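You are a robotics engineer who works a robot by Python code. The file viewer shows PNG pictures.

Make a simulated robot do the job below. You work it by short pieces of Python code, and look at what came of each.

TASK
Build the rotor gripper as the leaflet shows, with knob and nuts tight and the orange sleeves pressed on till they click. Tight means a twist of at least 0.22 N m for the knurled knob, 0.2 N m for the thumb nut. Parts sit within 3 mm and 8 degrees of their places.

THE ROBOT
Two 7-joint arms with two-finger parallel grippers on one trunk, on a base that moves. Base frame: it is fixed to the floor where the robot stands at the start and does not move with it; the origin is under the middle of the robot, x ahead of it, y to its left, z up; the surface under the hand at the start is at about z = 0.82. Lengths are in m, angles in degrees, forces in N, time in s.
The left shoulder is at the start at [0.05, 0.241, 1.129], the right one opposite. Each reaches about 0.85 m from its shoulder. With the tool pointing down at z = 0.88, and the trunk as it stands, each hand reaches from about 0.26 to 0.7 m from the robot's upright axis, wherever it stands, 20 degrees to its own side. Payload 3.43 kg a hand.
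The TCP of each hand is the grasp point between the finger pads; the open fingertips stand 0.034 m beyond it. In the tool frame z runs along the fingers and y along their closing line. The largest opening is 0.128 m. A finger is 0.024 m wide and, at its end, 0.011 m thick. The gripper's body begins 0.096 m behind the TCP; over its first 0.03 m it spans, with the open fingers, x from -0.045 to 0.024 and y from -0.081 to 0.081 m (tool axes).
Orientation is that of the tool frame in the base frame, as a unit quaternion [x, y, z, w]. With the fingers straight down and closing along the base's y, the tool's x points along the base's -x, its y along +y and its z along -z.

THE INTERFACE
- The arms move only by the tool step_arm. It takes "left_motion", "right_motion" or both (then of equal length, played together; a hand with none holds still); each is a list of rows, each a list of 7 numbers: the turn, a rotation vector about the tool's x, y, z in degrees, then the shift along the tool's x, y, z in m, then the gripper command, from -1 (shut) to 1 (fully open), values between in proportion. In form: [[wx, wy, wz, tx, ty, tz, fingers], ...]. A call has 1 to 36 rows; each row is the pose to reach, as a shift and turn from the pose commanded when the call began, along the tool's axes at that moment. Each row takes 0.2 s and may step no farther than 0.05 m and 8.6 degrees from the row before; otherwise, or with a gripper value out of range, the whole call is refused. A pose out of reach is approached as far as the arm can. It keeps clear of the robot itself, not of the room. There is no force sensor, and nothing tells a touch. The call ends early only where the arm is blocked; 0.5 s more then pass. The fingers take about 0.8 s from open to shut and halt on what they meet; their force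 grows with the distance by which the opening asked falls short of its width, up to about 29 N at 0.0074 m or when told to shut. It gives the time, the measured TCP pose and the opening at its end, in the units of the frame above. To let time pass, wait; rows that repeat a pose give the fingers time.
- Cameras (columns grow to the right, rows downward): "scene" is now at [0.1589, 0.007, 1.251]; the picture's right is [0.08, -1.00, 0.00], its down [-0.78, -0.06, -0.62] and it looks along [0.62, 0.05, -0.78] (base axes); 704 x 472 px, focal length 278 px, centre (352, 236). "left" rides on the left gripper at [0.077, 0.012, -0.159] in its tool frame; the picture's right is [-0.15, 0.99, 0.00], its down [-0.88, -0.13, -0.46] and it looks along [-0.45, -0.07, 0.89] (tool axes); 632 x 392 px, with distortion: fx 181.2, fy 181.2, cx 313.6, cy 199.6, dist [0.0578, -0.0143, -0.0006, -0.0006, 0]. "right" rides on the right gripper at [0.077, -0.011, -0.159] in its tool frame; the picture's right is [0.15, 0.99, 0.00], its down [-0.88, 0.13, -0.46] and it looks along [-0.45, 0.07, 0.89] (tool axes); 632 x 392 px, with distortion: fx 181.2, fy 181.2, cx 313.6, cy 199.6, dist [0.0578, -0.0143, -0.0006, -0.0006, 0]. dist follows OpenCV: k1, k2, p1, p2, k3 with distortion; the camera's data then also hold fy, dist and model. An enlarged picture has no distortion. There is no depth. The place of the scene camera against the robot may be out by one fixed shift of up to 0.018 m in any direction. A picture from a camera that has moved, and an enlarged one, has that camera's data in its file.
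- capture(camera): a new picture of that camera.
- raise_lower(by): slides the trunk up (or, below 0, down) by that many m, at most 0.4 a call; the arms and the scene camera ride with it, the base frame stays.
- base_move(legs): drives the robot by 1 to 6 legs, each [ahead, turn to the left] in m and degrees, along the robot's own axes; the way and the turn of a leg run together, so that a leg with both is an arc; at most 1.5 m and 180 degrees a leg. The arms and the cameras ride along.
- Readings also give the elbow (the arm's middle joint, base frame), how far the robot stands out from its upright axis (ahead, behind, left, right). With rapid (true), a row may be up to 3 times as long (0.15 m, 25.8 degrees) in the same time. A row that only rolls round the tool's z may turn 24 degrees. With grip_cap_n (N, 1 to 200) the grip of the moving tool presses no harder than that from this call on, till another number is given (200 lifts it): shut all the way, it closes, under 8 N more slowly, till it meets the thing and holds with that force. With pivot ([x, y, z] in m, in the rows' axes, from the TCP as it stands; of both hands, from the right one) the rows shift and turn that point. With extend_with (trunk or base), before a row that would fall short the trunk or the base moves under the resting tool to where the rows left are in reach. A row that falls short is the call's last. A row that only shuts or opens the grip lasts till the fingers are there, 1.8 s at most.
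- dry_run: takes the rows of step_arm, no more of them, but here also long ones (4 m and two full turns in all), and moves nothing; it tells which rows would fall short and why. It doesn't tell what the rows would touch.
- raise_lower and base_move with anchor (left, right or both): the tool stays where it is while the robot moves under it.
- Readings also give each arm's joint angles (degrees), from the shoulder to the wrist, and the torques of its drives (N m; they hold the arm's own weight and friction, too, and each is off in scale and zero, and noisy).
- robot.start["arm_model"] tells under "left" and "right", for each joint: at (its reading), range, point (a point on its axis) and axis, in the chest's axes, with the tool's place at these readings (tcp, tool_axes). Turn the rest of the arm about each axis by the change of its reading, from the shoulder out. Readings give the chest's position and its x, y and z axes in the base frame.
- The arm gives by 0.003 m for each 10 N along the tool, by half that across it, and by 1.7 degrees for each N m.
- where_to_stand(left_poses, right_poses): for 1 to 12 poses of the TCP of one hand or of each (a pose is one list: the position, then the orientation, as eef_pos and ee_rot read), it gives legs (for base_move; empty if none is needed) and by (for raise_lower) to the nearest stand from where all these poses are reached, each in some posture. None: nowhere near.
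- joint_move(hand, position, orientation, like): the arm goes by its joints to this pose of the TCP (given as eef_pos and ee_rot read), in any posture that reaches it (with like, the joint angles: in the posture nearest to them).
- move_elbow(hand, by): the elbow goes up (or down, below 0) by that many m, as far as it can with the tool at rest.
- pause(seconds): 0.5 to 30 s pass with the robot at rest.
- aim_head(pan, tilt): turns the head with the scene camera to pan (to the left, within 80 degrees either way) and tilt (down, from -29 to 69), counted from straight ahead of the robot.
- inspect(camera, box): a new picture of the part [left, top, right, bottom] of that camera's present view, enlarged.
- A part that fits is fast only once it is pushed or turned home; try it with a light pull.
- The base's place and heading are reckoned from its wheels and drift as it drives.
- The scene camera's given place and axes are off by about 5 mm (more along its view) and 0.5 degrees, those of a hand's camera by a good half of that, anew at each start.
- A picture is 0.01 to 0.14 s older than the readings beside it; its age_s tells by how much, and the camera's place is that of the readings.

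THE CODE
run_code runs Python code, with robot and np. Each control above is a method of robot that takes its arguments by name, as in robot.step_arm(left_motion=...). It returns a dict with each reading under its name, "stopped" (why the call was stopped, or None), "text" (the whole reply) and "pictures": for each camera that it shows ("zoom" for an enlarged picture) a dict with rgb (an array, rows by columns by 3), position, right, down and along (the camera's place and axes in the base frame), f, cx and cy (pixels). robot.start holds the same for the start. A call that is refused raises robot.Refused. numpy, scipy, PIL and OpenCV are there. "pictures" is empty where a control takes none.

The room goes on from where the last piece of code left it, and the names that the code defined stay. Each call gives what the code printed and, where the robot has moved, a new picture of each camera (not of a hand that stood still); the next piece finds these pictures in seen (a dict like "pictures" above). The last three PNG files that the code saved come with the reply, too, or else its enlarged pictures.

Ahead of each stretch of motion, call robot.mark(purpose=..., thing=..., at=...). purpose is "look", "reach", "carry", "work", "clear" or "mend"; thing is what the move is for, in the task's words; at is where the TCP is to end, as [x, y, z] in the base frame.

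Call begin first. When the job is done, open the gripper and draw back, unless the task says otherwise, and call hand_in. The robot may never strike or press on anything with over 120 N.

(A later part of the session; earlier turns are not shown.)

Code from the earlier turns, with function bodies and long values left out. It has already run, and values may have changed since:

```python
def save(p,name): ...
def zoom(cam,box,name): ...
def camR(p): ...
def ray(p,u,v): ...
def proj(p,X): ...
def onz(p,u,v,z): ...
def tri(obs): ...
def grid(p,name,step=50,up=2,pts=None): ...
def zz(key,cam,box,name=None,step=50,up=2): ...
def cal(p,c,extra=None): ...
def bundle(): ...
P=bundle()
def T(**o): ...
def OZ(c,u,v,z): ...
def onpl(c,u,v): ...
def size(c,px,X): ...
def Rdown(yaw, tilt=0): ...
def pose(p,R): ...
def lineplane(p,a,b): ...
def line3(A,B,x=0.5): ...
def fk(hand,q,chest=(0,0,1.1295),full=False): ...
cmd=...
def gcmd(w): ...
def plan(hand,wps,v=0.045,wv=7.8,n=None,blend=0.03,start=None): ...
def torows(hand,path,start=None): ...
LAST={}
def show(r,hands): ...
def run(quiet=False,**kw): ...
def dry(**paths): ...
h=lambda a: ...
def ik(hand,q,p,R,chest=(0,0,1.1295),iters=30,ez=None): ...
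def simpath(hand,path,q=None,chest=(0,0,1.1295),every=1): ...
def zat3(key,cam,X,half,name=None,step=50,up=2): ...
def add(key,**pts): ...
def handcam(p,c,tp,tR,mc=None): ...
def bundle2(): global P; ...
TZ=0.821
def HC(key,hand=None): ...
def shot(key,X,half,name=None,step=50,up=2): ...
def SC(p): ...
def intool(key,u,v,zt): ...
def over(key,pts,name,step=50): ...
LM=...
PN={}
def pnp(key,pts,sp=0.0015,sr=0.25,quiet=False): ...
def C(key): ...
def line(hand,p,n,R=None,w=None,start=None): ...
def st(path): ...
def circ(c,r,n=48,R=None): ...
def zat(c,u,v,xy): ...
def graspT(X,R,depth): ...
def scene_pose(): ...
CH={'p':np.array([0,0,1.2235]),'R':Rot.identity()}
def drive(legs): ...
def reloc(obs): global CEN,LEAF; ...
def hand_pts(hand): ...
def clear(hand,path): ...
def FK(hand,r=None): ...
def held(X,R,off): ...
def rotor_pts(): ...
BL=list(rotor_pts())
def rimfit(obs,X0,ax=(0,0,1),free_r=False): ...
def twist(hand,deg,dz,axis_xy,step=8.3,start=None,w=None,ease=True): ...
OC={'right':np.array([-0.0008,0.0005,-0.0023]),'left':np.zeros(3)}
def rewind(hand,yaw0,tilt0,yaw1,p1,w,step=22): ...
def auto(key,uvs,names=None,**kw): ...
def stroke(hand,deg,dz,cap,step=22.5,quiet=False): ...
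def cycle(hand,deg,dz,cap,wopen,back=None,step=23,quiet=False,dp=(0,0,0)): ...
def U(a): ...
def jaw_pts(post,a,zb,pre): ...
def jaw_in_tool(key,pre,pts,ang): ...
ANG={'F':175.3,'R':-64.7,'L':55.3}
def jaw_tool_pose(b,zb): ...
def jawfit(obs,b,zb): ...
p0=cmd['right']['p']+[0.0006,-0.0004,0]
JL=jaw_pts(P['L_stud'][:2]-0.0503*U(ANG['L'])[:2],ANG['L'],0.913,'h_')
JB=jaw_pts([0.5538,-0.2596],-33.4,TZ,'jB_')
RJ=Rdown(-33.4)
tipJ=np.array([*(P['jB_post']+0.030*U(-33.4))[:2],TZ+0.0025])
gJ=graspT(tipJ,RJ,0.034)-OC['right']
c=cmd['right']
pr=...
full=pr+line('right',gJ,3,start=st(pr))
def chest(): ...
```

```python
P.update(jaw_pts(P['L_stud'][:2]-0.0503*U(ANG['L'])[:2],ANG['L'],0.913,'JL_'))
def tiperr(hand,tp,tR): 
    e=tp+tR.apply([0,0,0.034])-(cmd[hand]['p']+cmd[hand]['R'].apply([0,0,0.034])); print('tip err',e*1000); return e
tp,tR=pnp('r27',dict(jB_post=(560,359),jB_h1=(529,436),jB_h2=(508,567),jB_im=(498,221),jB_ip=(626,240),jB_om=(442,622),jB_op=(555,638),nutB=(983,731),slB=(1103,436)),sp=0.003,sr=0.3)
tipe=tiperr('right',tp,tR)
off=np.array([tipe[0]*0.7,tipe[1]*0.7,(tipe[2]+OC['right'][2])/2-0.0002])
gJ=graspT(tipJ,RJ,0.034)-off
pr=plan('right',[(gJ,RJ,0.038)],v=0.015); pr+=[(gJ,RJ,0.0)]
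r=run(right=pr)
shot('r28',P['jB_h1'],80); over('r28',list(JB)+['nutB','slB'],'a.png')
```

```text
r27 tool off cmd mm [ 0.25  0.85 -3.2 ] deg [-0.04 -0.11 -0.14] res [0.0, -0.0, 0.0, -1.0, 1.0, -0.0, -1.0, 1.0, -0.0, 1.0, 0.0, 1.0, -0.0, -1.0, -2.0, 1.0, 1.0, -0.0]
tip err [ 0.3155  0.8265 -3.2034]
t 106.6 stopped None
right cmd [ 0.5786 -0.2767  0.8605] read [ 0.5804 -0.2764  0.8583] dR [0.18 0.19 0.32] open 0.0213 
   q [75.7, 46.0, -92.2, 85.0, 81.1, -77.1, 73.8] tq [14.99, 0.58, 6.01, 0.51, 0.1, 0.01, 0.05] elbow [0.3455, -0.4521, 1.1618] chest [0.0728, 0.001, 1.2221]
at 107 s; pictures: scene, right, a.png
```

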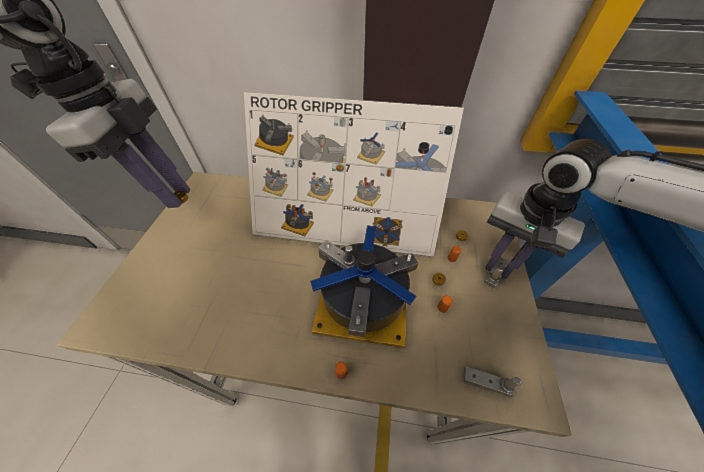

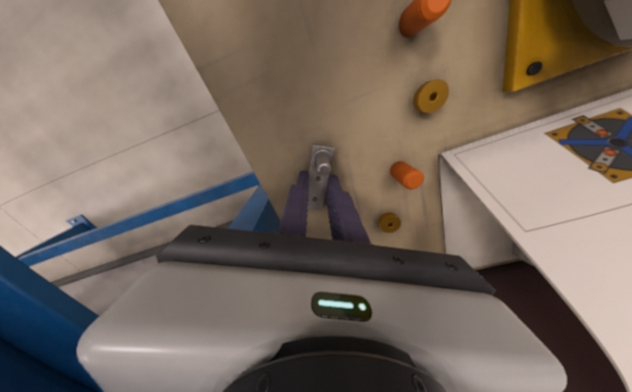

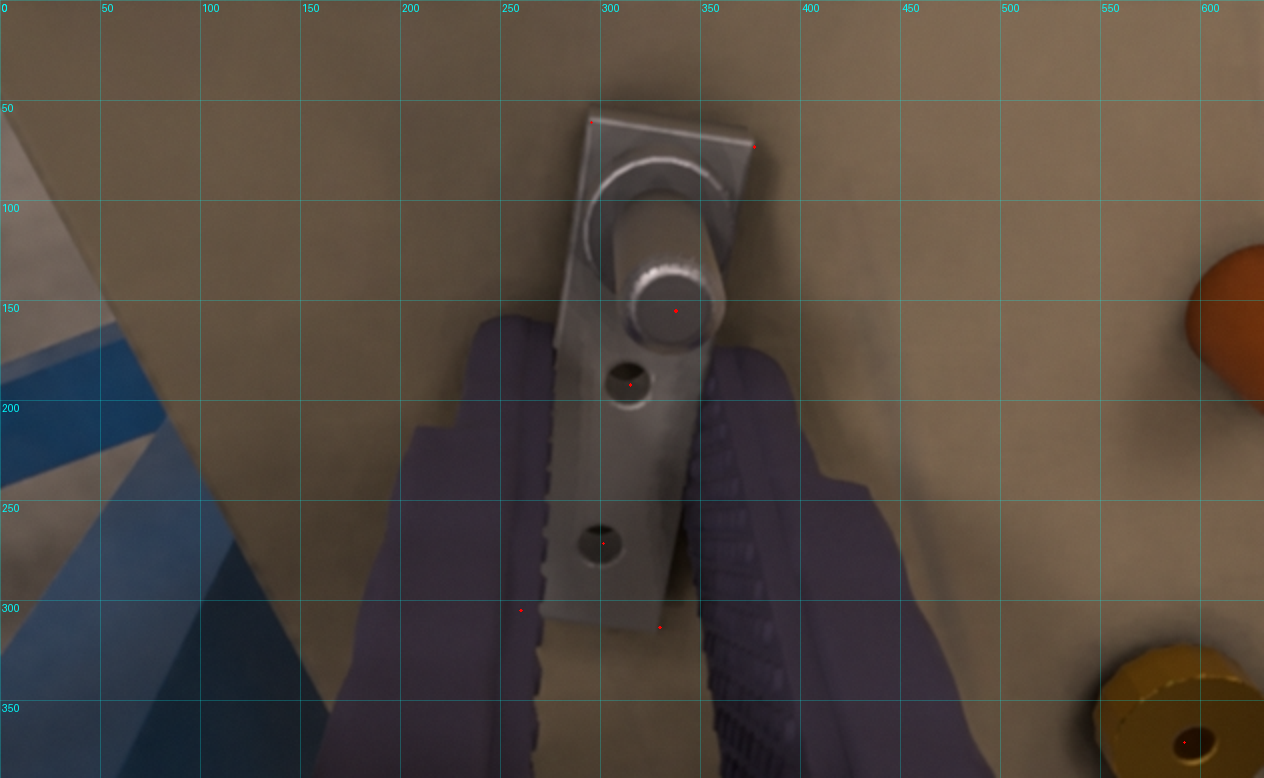

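```python
JT=jaw_in_tool('r28','jB_',dict(post=(674,311),h1=(627,385),h2=(600,545),im=(590,119),ip=(753,144),op=(657,632)),-33.4); print(JT['h2'])
OC['right']=np.array([0.0003,0.0005,-0.0025])
hp,hR=jaw_tool_pose('R',0.938); hp=hp-OC['right']; print(hp)
robot.mark(purpose='carry',thing='middle jaw bar onto the right rear block',at=[float(hp[0]),float(hp[1]),float(hp[2]-0.025)])
c=cmd['right']
pr=plan('right',[(c['p']+[-0.003,0.008,0.085],None,None),(hp+0.07*U(-75)+[0,0,0.028],Rdown(-58),None),(hp+[0,0,0.026],hR,None),(hp,hR,None)],blend=0.018,v=0.04)
print(len(pr),clear('right',pr)); d=dry(right=pr); assert 'every row is in reach' in d['text']
r=run(right=pr)
def look_jaw(n,b,zb):
    JL=jaw_pts(P[b+'_stud'][:2]-0.0503*U(ANG[b])[:2],ANG[b],zb,'h_')
    shot(f'r{n}',P[b+'_pin']-0.042*U(ANG[b]),115); over(f'r{n}',LM+BL,'a.png')
    shot(f's{n}',P[b+'_pin']+[0,0,0.02],58); over(f's{n}',LM+BL+list(JL.values()),'b.png')
    shot(f'r{n}b',P[b+'_pin']+[0,0,zb-0.915],58); over(f'r{n}b',LM,'c.png')
look_jaw(29,'R',0.938)
```

```text
r28 tool off cmd mm [ 1.03  0.07 -2.56] deg [ 0.04 -0.08  0.16] res [-0.0, -0.0, 1.0, 0.0, 0.0, 1.0, -2.0, 0.0, 1.0, 0.0, -0.0, -1.0]
[-0.0193 -0.0001  0.037 ]
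[ 0.5238 -0.0554  0.9774]
11 (np.float64(0.067), np.float64(0.02))
every row is in reach
t 109.3 stopped None
right cmd [ 0.5238 -0.0554  0.9774] read [ 0.5236 -0.0531  0.9749] dR [ 0.27 -0.07  0.29] open 0.0213 
   q [87.3, 21.3, -87.9, 94.4, 87.7, -91.5, 137.8] tq [15.69, -0.91, 6.71, -0.2, 0.12, -0.11, 0.15] elbow [0.4185, -0.3341, 1.2069] chest [0.0723, 0.0005, 1.2174]
at 109 s; pictures: scene, right, a.png, b.png, c.png
```

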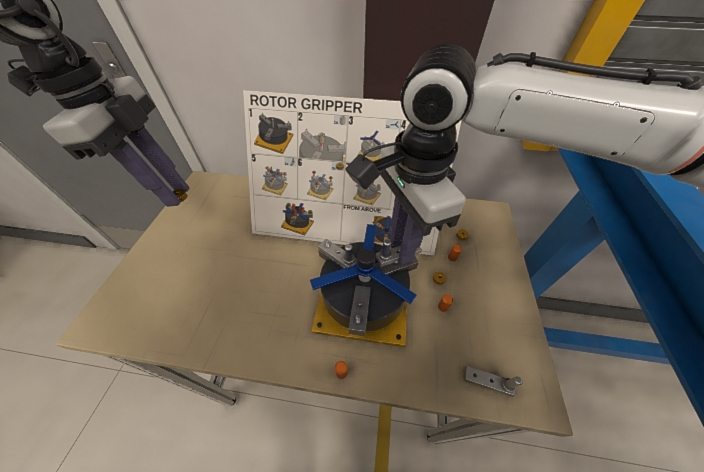

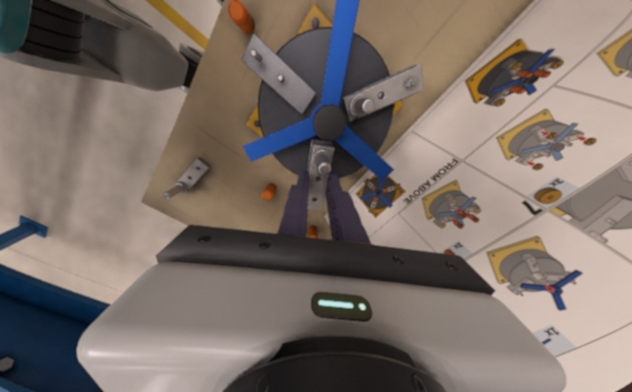

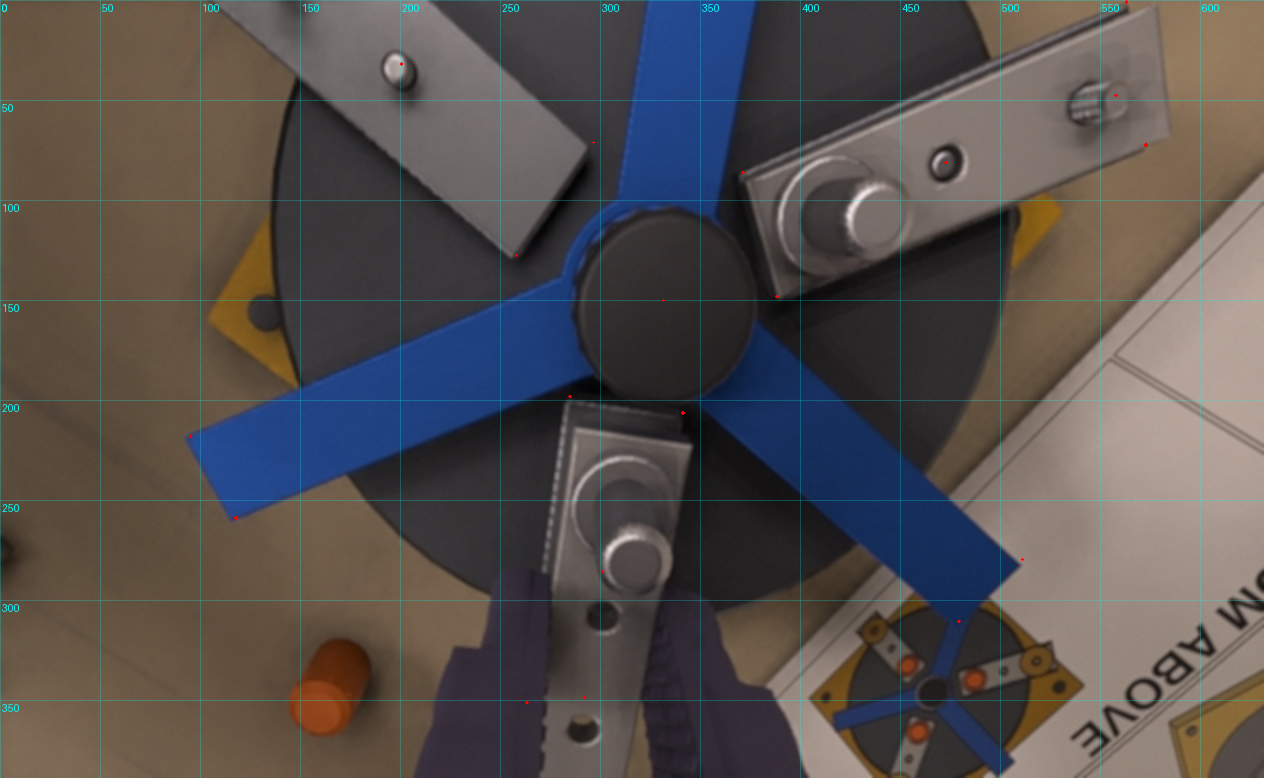

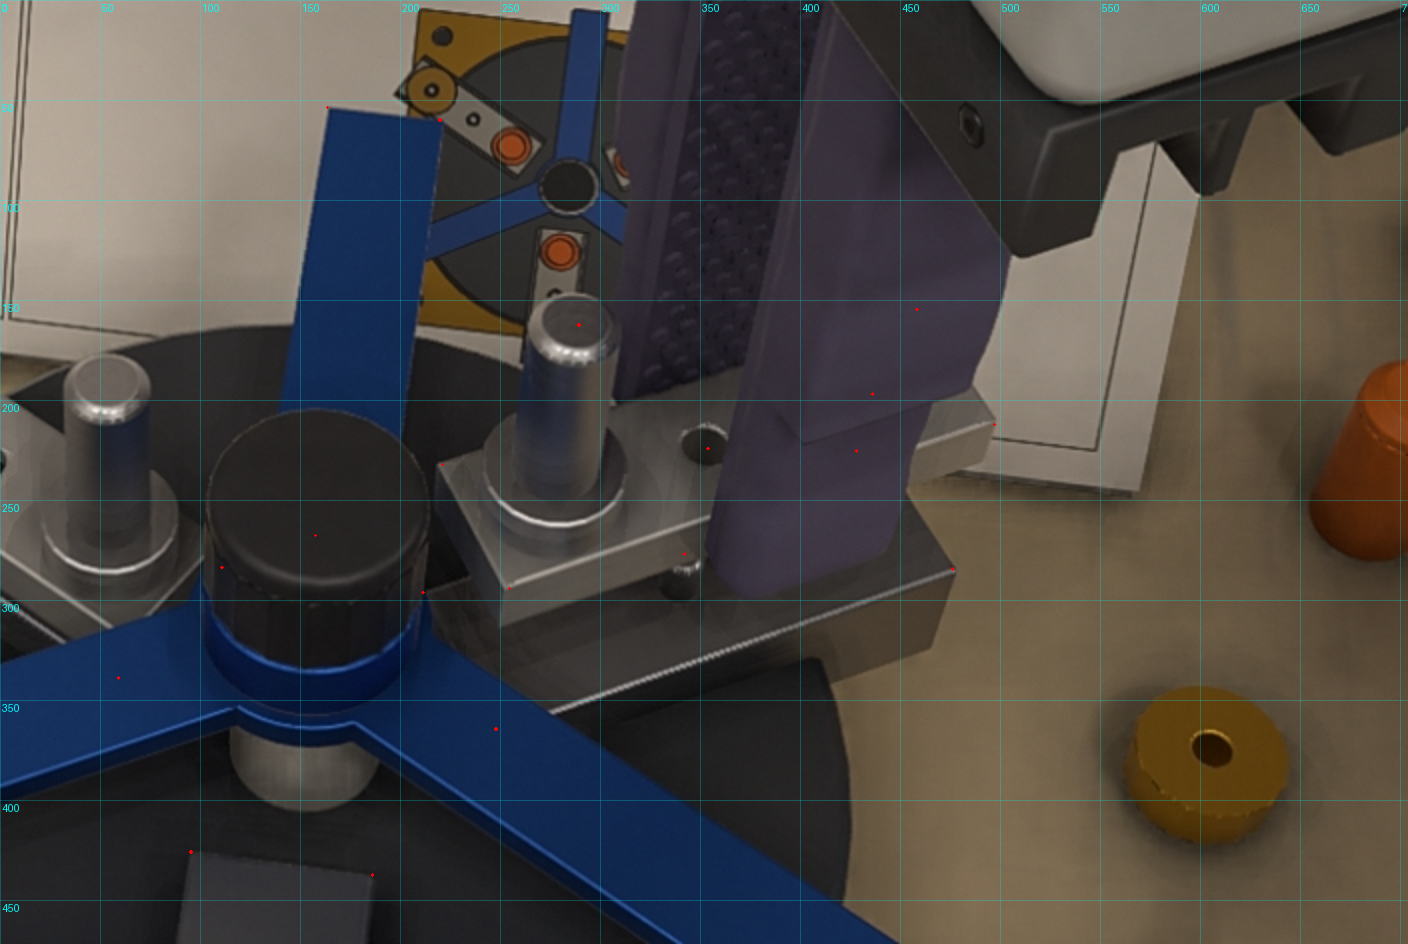

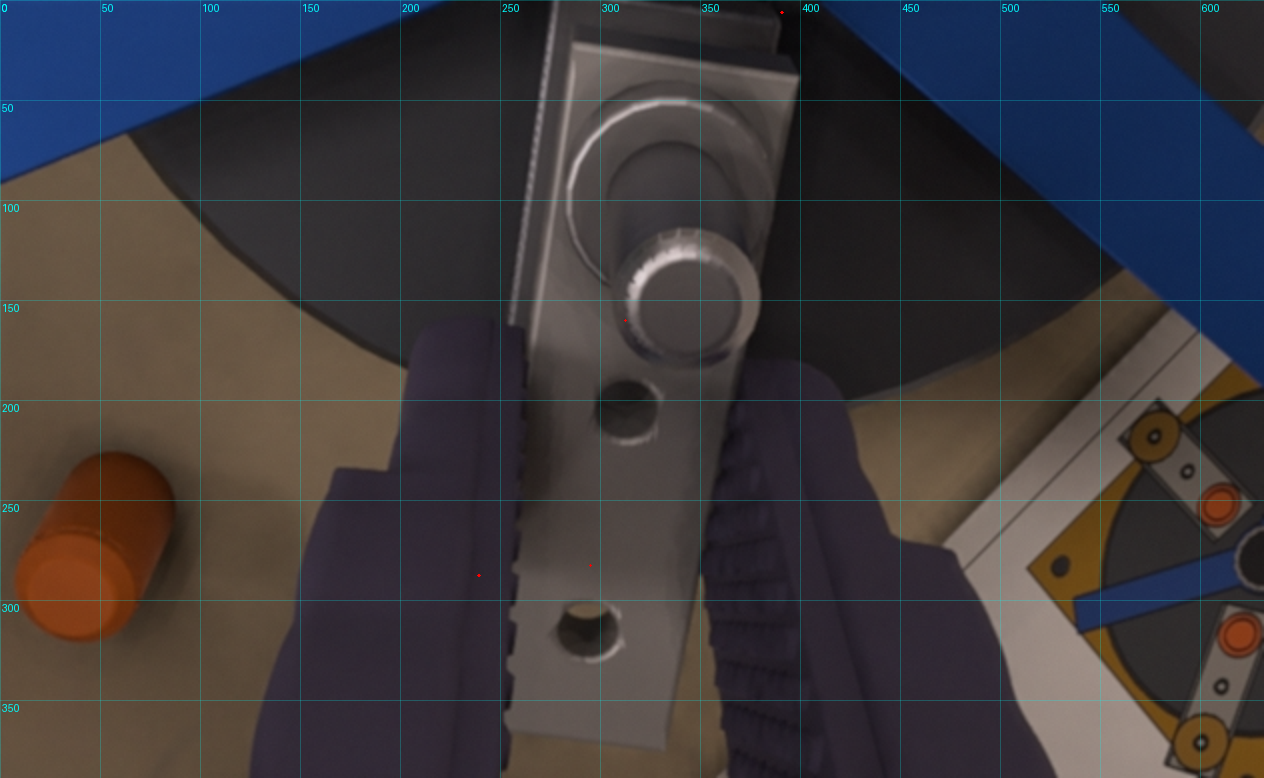

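```python
tp,tR=auto('r29',[(396,68),(590,146),(514,259),(186,438),(232,522),(1021,566),(1117,100),(566,401),(681,416),(946,164)]); PN['r29b']=PN['r29']
x,e2,e1=jawfit({'r29b':dict(post=(689,307),h1=(628,410),h2=(589,631),im=(573,44),ip=(798,77),op=(664,751)),'s29':dict(post=(573,320),ip=(437,463),im=(504,586),om=(994,419),h1=(705,444))},'R',0.938)
print('by grip',(tp+tR.apply(JT['h2'])-P['R_stud'])*1000)
```

```text
['F_pin', 'F_iL', 'F_iR', 'bl_bm', 'bl_bp', 'bl_cp', 'L_stud', 'R_in', 'R_if', 'L_pin']
r29 tool off cmd mm [ 0.45  1.3  -1.07] deg [-0.4   0.22  0.05] res [1.0, -1.0, 0.0, -0.0, -1.0, -0.0, -0.0, 2.0, -0.0, -0.0, 0.0, -0.0, -0.0, -1.0, 1.0, -1.0, -0.0, 1.0, -1.0, 2.0]
stud hole - stud top mm [-0.01  0.55  5.16] pin hole - pin top [ 0.    0.56 18.  ] roll,pitch,yaw [-0.32 -0.42 -0.02] res [-0.0, -1.0, -2.0, 0.0, -2.0, -1.0, -1.0, 1.0, 1.0, 3.0, 1.0, -4.0, -1.0, 0.0, 1.0, -1.0, 1.0, -1.0, -2.0, -0.0, -1.0, 0.0, -0.0, -0.0]
by grip [0.0271 0.5511 5.4893]
at 109 s; pictures: none, as the robot has not moved
```

```python
p0=cmd['right']['p']+[0.0,-0.0004,0]
pr=line('right',p0+[0,0,-0.003],1); pr+=line('right',p0+[0,0,-0.009],2,start=st(pr))
r=run(right=pr)
JL=jaw_pts(P['R_stud'][:2]-0.0503*U(ANG['R'])[:2],ANG['R'],0.930,'h_')
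shot('s30',P['R_pin']+[0,0,0.02],58); over('s30',LM+BL+list(JL.values()),'b.png')
shot('r30b',P['R_pin']+[0,0,0.015],58); over('r30b',LM,'c.png')
```

```text
t 110.2 stopped None
right cmd [ 0.5238 -0.0558  0.9684] read [ 0.5236 -0.055   0.9647] dR [ 0.27 -0.07  0.29] open 0.0213 
   q [86.3, 21.5, -88.5, 94.5, 86.7, -90.7, 137.7] tq [15.7, -0.68, 6.49, 0.7, 0.04, 0.0, 0.14] elbow [0.4167, -0.334, 1.1998] chest [0.0725, 0.0005, 1.2173]
at 110 s; pictures: scene, right, b.png, c.png
```

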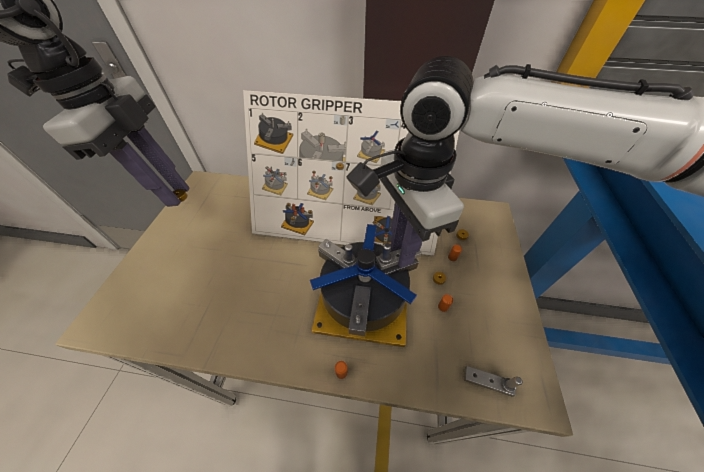

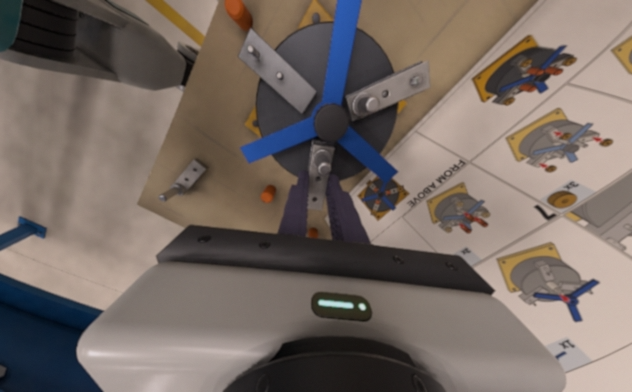

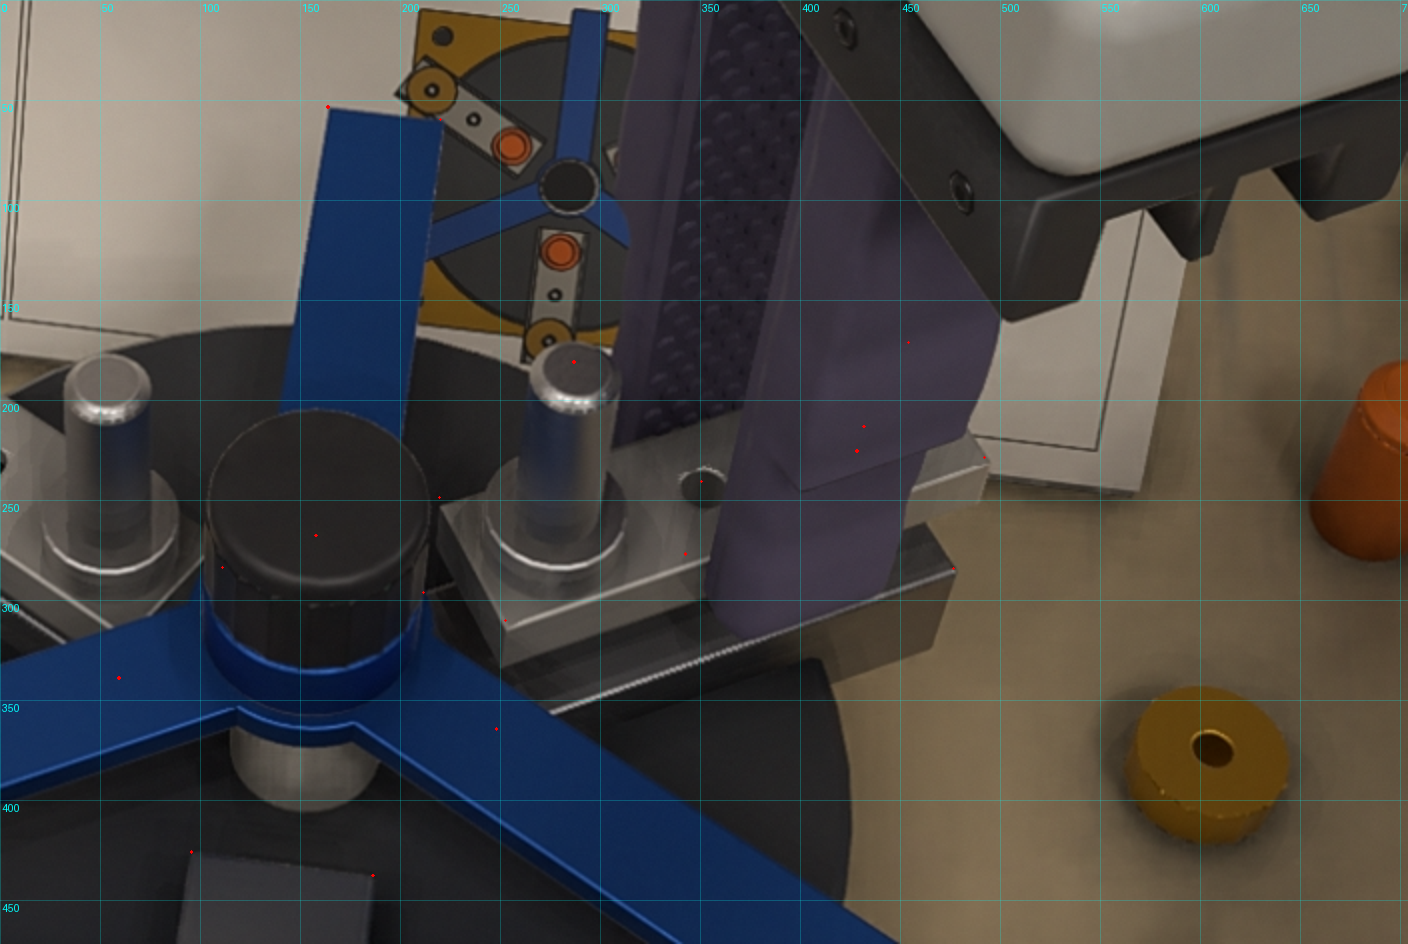

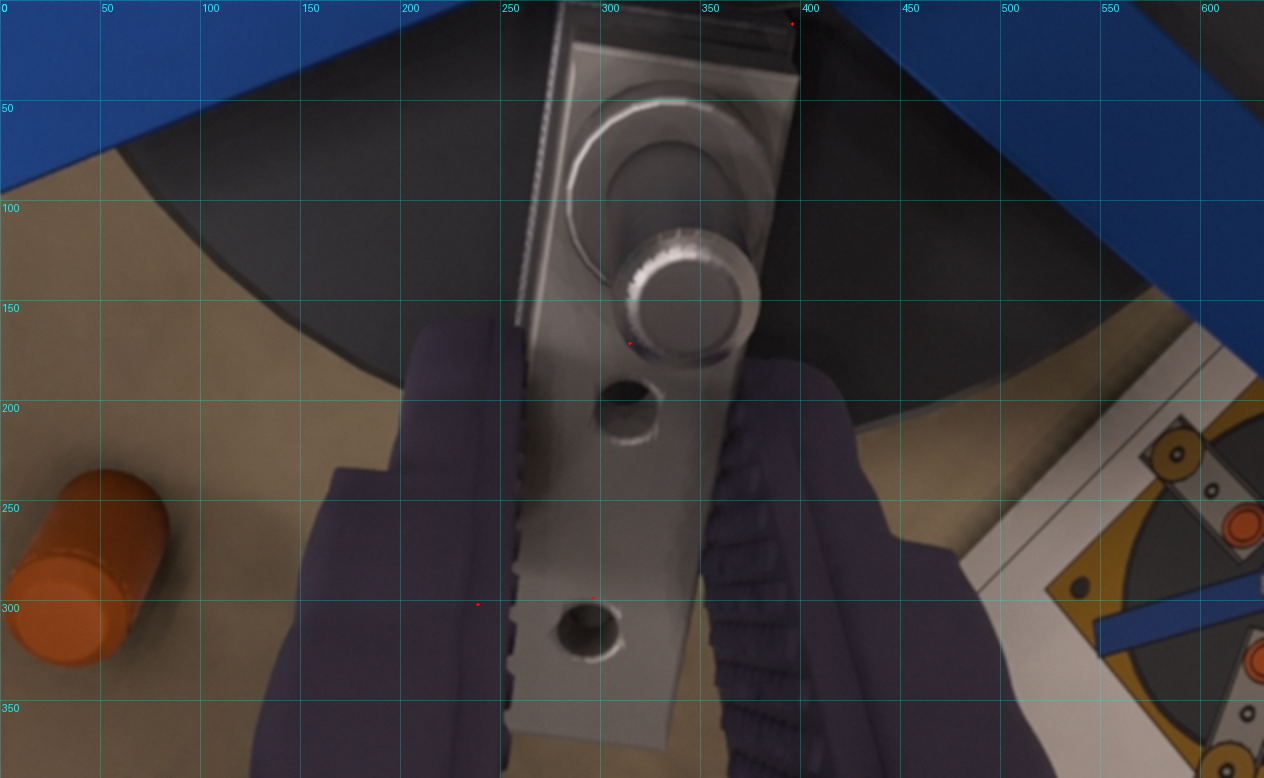

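```python
p0=cmd['right']['p']+[0.0004,0.0003,0]
pr=line('right',p0+[0,0,-0.012],4); pr+=line('right',p0+[0,0,-0.0166],2,start=st(pr))
r=run(right=pr)
JL=jaw_pts(P['R_stud'][:2]-0.0503*U(ANG['R'])[:2],ANG['R'],0.913,'JR_')
shot('s31',P['R_pin']+[0,0,0.02],58); over('s31',LM+BL+list(JL.values()),'b.png')
shot('r31b',P['R_pin']+[0,0,0.0],58); over('r31b',LM,'c.png')
```

```text
t 111.7 stopped None
right cmd [ 0.5242 -0.0555  0.9518] read [ 0.5245 -0.0554  0.9488] dR [0.23 0.09 0.29] open 0.0213 
   q [84.8, 21.4, -89.3, 94.1, 85.2, -89.3, 137.4] tq [14.7, -0.02, 6.32, 0.32, 0.11, -0.02, 0.05] elbow [0.4169, -0.3341, 1.1919] chest [0.0723, 0.0005, 1.2174]
at 112 s; pictures: scene, right, b.png, c.png
```

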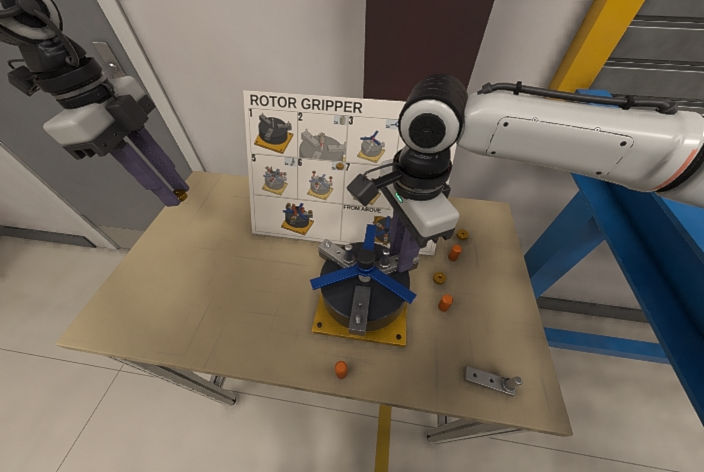

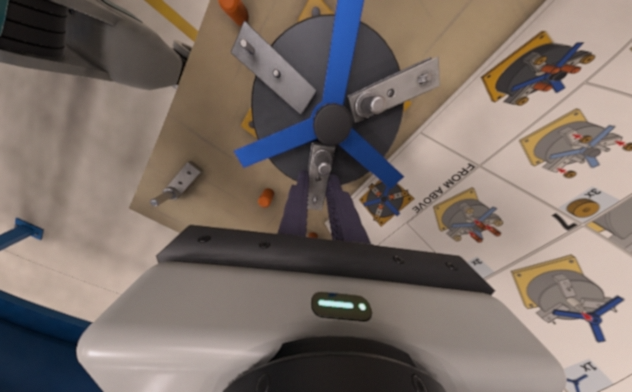

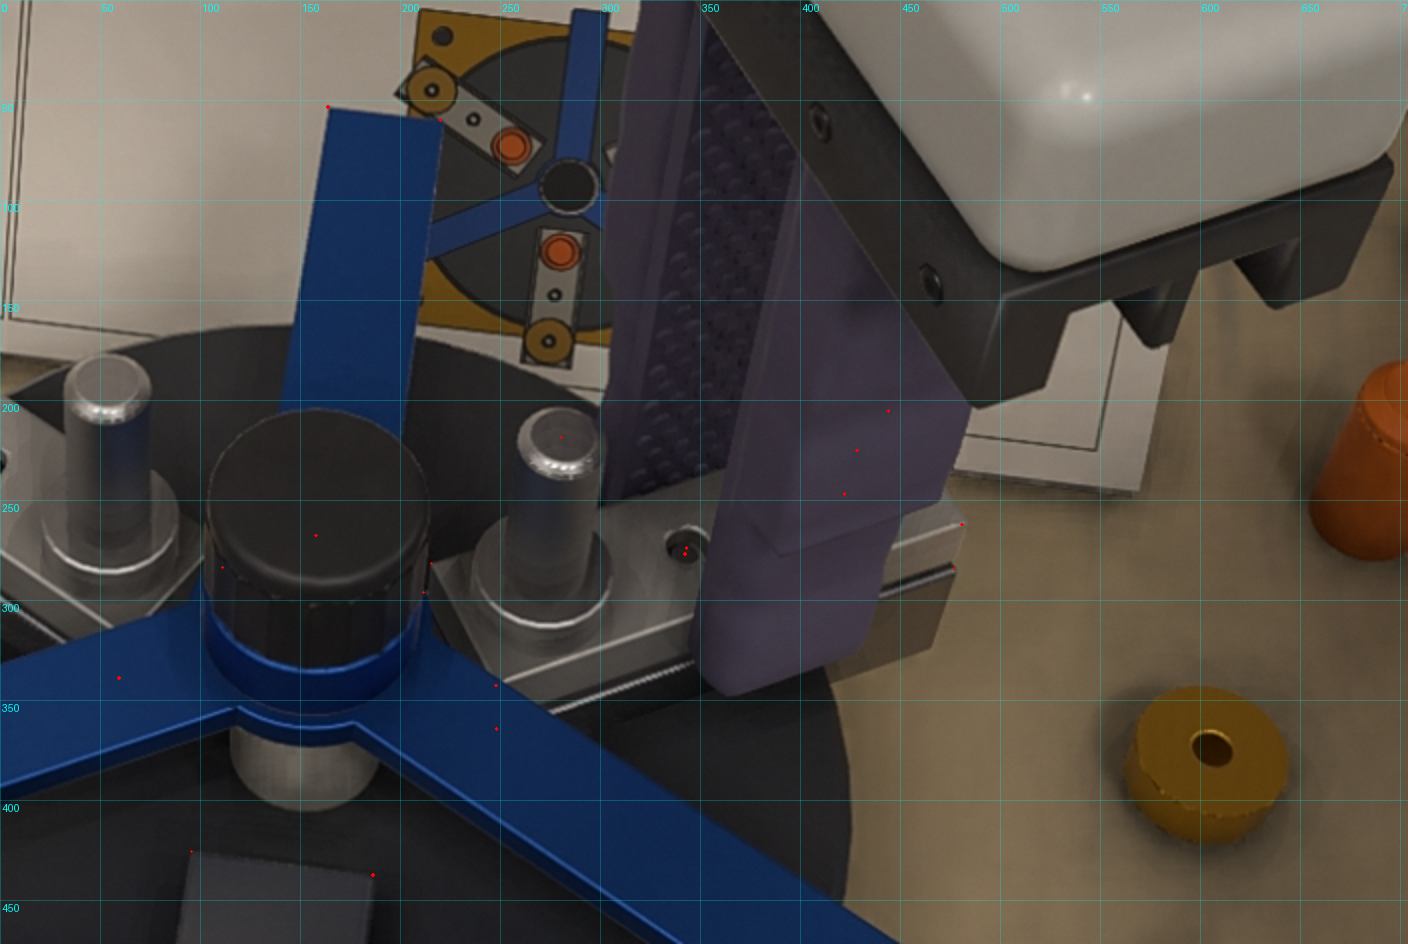

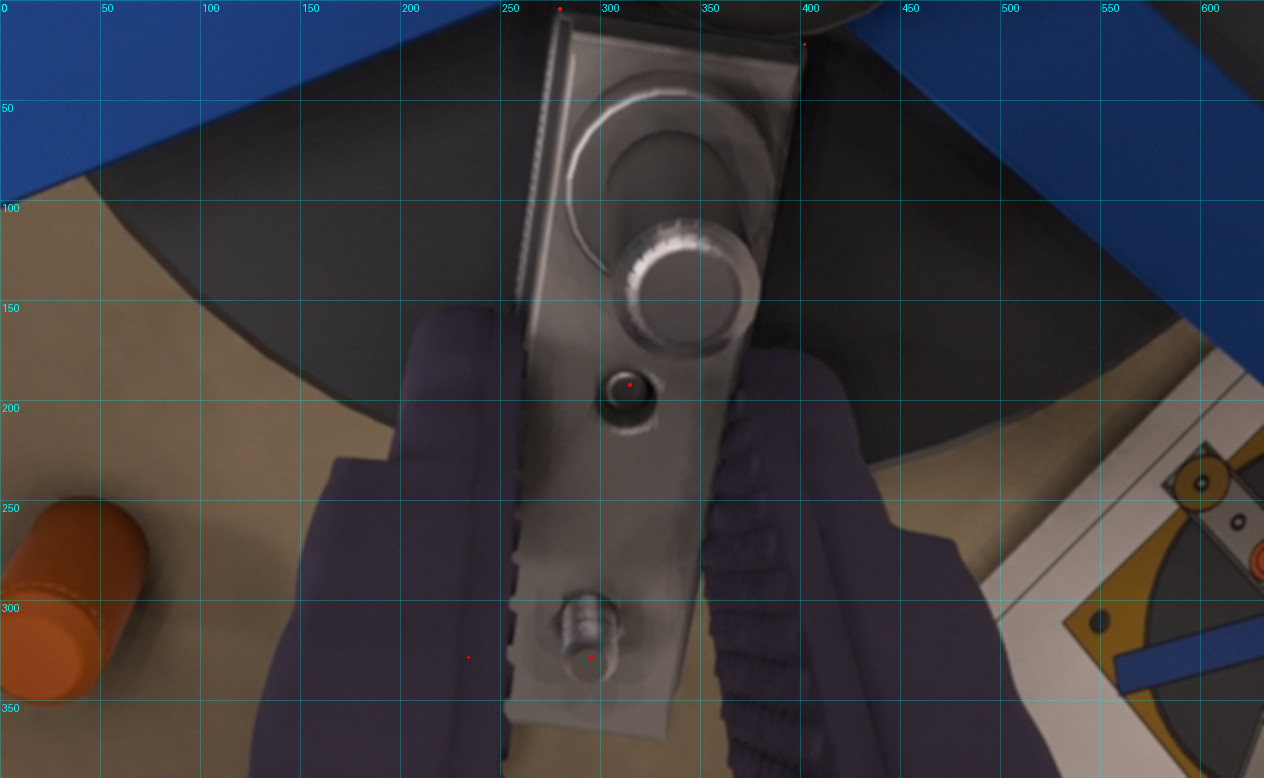

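```python
P.update(JL)
JA=jaw_pts(P['jA_post'][:2],76.2,TZ,'jA_'); print(P['jA_post'],P['jA_h2'],JA['jA_h2']); P.update(JA)
def armclear(hand,path,q=None,ez=None):
    q=LAST['r'][hand+'_joint angles'] if q is None else q; best=9
    for p,R,w in path:
        q,e=ik(hand,q,p,R,chest()); pts=fk(hand,q,chest(),True)[2]
        X=np.concatenate([np.linspace(pts[1],pts[3],12),np.linspace(pts[3],pts[5],12)]); rad=np.r_[np.full(12,0.052),np.linspace(0.052,0.038,12)]
        dy=np.maximum(X[:,1]-(-0.365-0.082*(X[:,0]-0.3)),0); dz=np.maximum(X[:,2]-1.072,0); best=min(best,(np.hypot(dy,dz)-rad).min())
    return round(best,3),q.round(0),pts[3].round(3)
RJ=Rdown(76.2); tipJ=np.array([*(P['jA_post']+0.030*U(76.2))[:2],TZ+0.0025]); gJ=graspT(tipJ,RJ,0.034)-OC['right']
c=cmd['right']; pr=[(c['p'],c['R'],0.034)]
pr+=plan('right',[(c['p']+[0,0,0.062],None,0.038),([0.46,-0.16,1.01],Rdown(5),0.044),(gJ+[0,0,0.09],RJ,0.044),(gJ+[0,0,0.045],RJ,0.044)],blend=0.015,wv=16,start=st(pr))
full=pr+line('right',gJ,3,start=st(pr)); print(len(pr),clear('right',full)); d=dry(right=full); print(armclear('right',full))
for dz in (0.03,0.05):
    q,e=ik('right',LAST['r']['right_joint angles'],c['p'],c['R'],chest(),ez=1.192+dz); print(dz,armclear('right',full,q))
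```

```text
[ 0.3529 -0.2328  0.871 ] [ 0.3649 -0.1841  0.8312] [ 0.3649 -0.184   0.831 ]
14 (np.float64(0.084), np.float64(0.054))
every row is in reach
(np.float64(0.01), array([ 70.,  58., -98., 135.,  65., -81.,   4.]), array([ 0.293, -0.492,  1.153]))
0.03 (np.float64(0.02), array([  78.,   57., -106.,  135.,   66.,  -77.,    6.]), array([ 0.303, -0.489,  1.172]))
0.05 (np.float64(0.028), array([  82.,   56., -111.,  135.,   67.,  -74.,    7.]), array([ 0.309, -0.487,  1.185]))
at 112 s; pictures: scene
```

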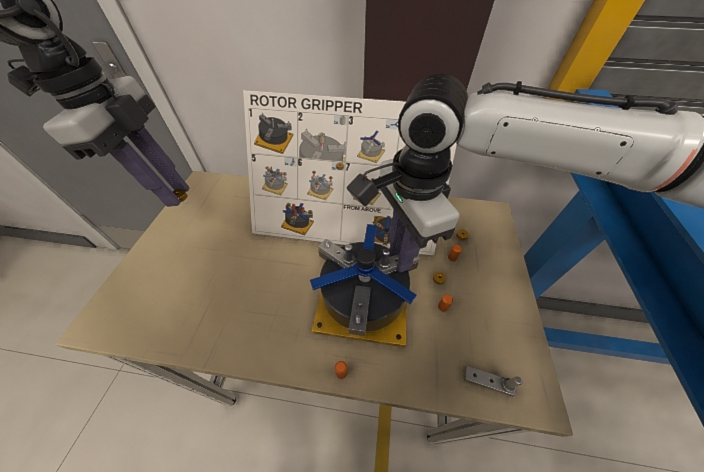

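```python
print(armclear('right',pr))
robot.mark(purpose='reach',thing='near jaw bar',at=[float(x) for x in gJ])
r=run(right=pr,rapid=True)
r=robot.move_elbow(hand='right',by=0.05); LAST['r']=r; show(r,['right'])
shot('r32',P['jA_h1']+[0.0,0.0,0],85); over('r32',list(JA)+['slA','scrR'],'a.png')
shot('s32',[0.5,0.0,0.93],70); over('s32',LM+BL+list(JL.values()),'b.png')
```

```text
(np.float64(0.041), array([ 76.,  59., -94., 139.,  73., -85.,   5.]), array([ 0.293, -0.496,  1.173]))
t 115.1 stopped None
right cmd [ 0.3597 -0.2042  0.905 ] read [ 0.3585 -0.2033  0.9009] dR [-0.23  0.11  0.01] open 0.0442 
   q [74.8, 58.4, -94.9, 138.4, 71.4, -84.4, 4.9] tq [9.69, 1.14, 4.59, 2.0, 0.01, 0.02, 0.14] elbow [0.2936, -0.4938, 1.1736] chest [0.0726, 0.0009, 1.2224]
t 116.2 stopped None
right cmd [ 0.3597 -0.2042  0.905 ] read [ 0.3593 -0.2024  0.9015] dR [-0.07  0.09  0.01] open 0.0442 
   q [95.5, 55.2, -117.0, 138.4, 74.9, -73.0, 8.6] tq [9.49, -0.75, 4.4, 1.38, 0.09, -0.1, 0.04] elbow [0.3149, -0.4853, 1.2306] chest [0.0724, 0.0028, 1.2213]
at 116 s; pictures: scene, right, a.png, b.png
```

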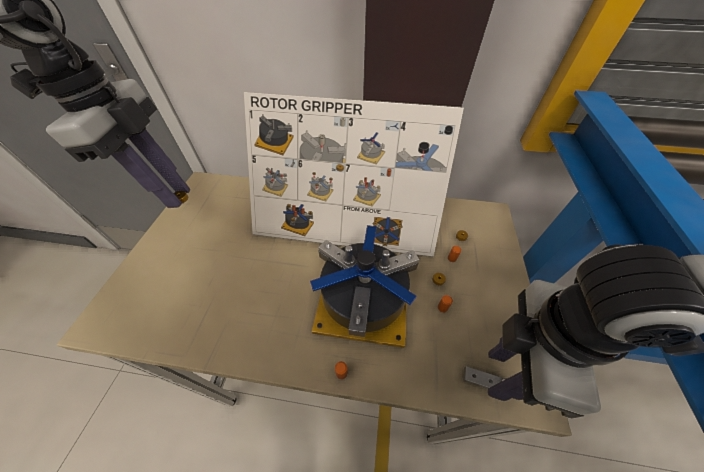

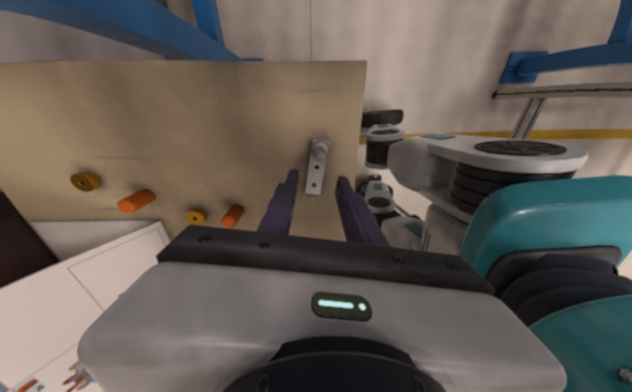

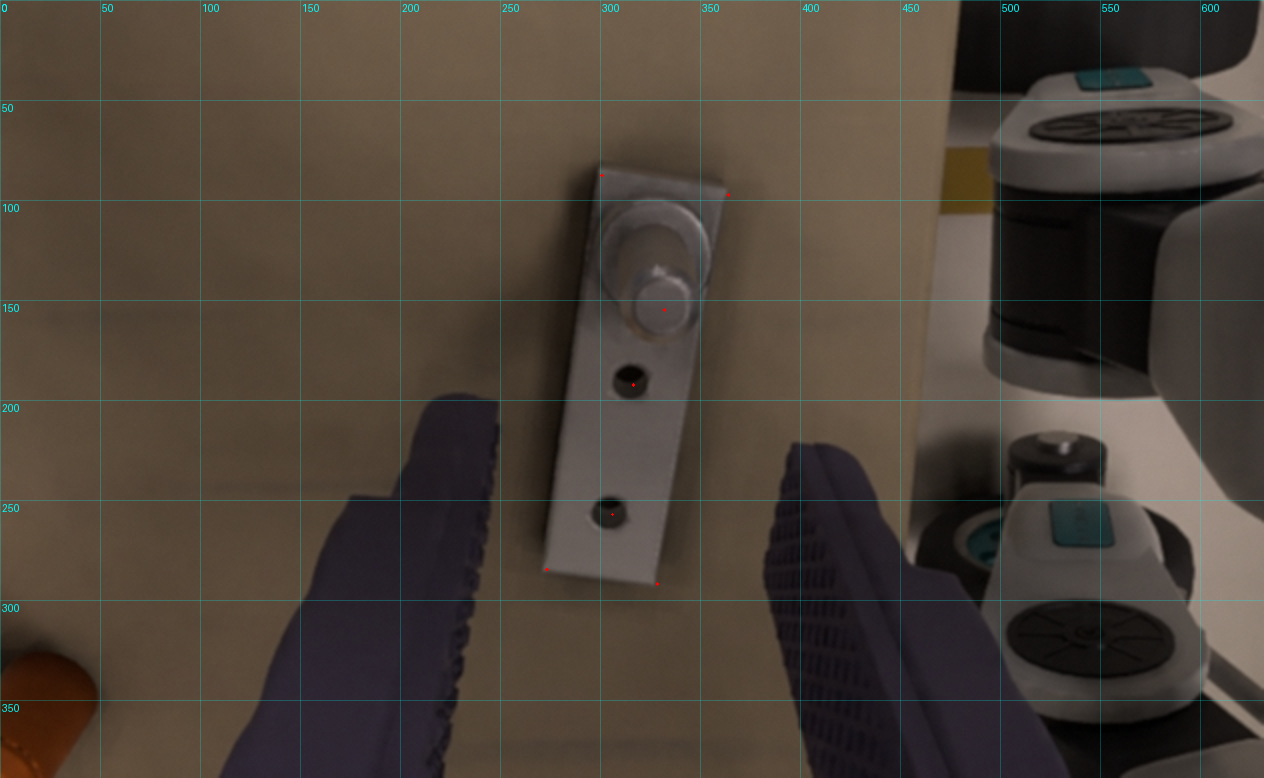

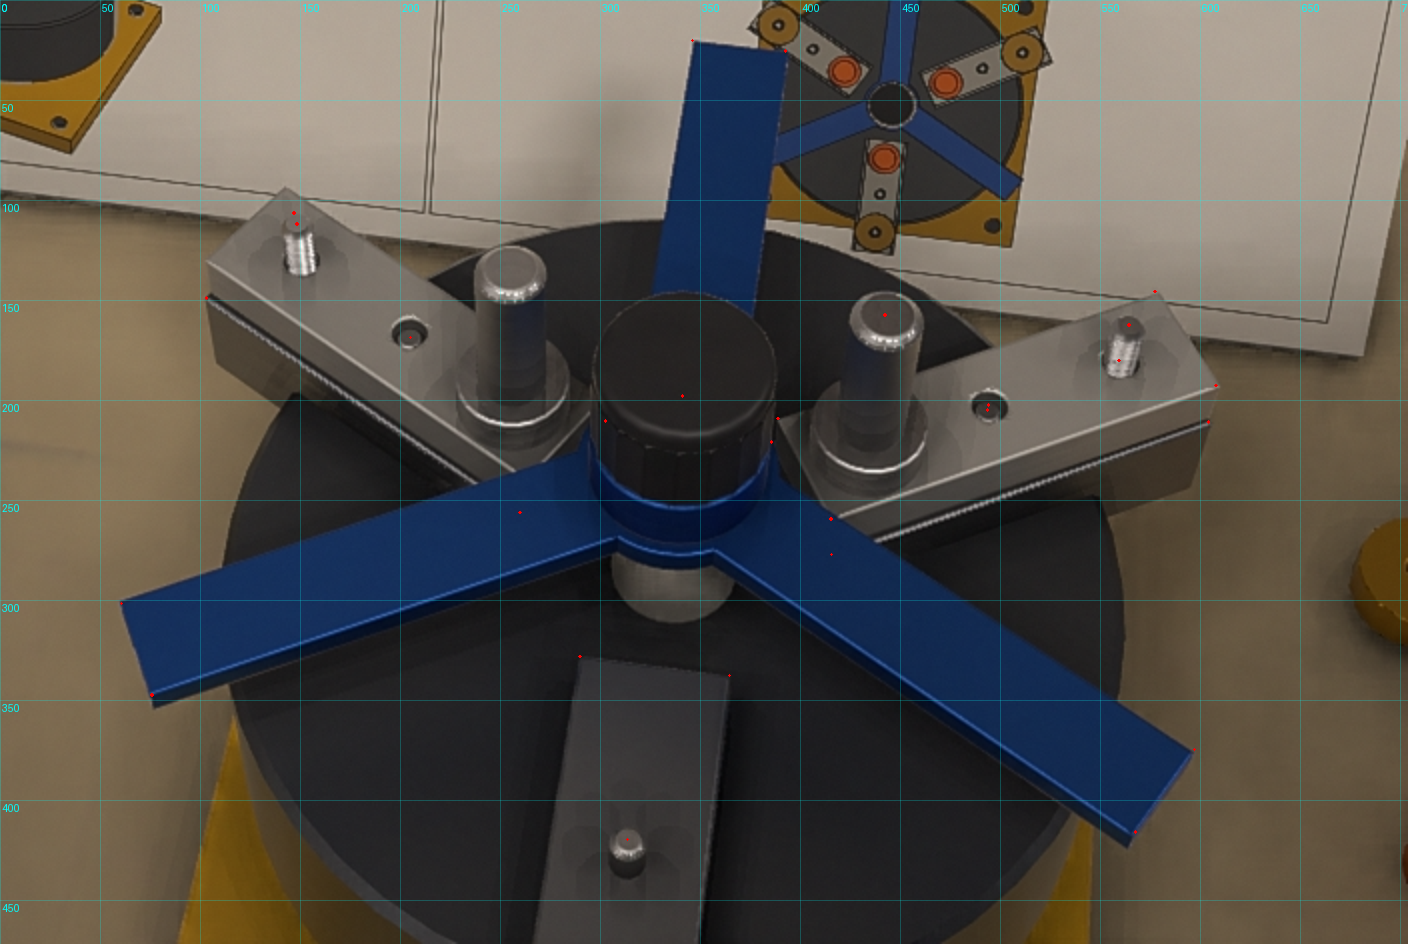

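```python
tp,tR=pnp('r32',dict(jA_post=(662,306),jA_h1=(630,382),jA_h2=(609,513),jA_im=(600,169),jA_ip=(727,189),jA_om=(544,571),jA_op=(655,584)),sp=0.003,sr=0.3)
tipe=tiperr('right',tp,tR)
off=np.array([tipe[0]*0.7,tipe[1]*0.7,(tipe[2]+OC['right'][2])/2-0.0002])
gJ=graspT(tipJ,RJ,0.034)-off
pr=plan('right',[(gJ,RJ,0.038)],v=0.015); pr+=[(gJ,RJ,0.0)]; print(armclear('right',pr))
r=run(right=pr)
shot('r33',P['jA_h1'],80); over('r33',list(JA),'a.png')
```

```text
r32 tool off cmd mm [-0.36  1.44 -3.15] deg [0.08 0.04 0.04] res [-0.0, -0.0, 1.0, 0.0, 1.0, 1.0, -1.0, 1.0, 0.0, 0.0, -1.0, -2.0, 0.0, 0.0]
tip err [-0.381   1.4913 -3.1454]
(np.float64(0.041), array([  90.,   54., -120.,  135.,   67.,  -69.,    9.]), array([ 0.32 , -0.48 ,  1.211]))
t 118.3 stopped None
right cmd [ 0.3603 -0.2047  0.8605] read [ 0.3611 -0.2045  0.8564] dR [-0.05  0.25  0.01] open 0.0212 
   q [88.8, 53.5, -119.7, 134.4, 67.0, -69.3, 9.2] tq [10.21, -0.54, 3.78, 1.75, 0.14, 0.0, 0.1] elbow [0.3172, -0.4779, 1.207] chest [0.0724, 0.0027, 1.2214]
at 118 s; pictures: scene, right, a.png
```

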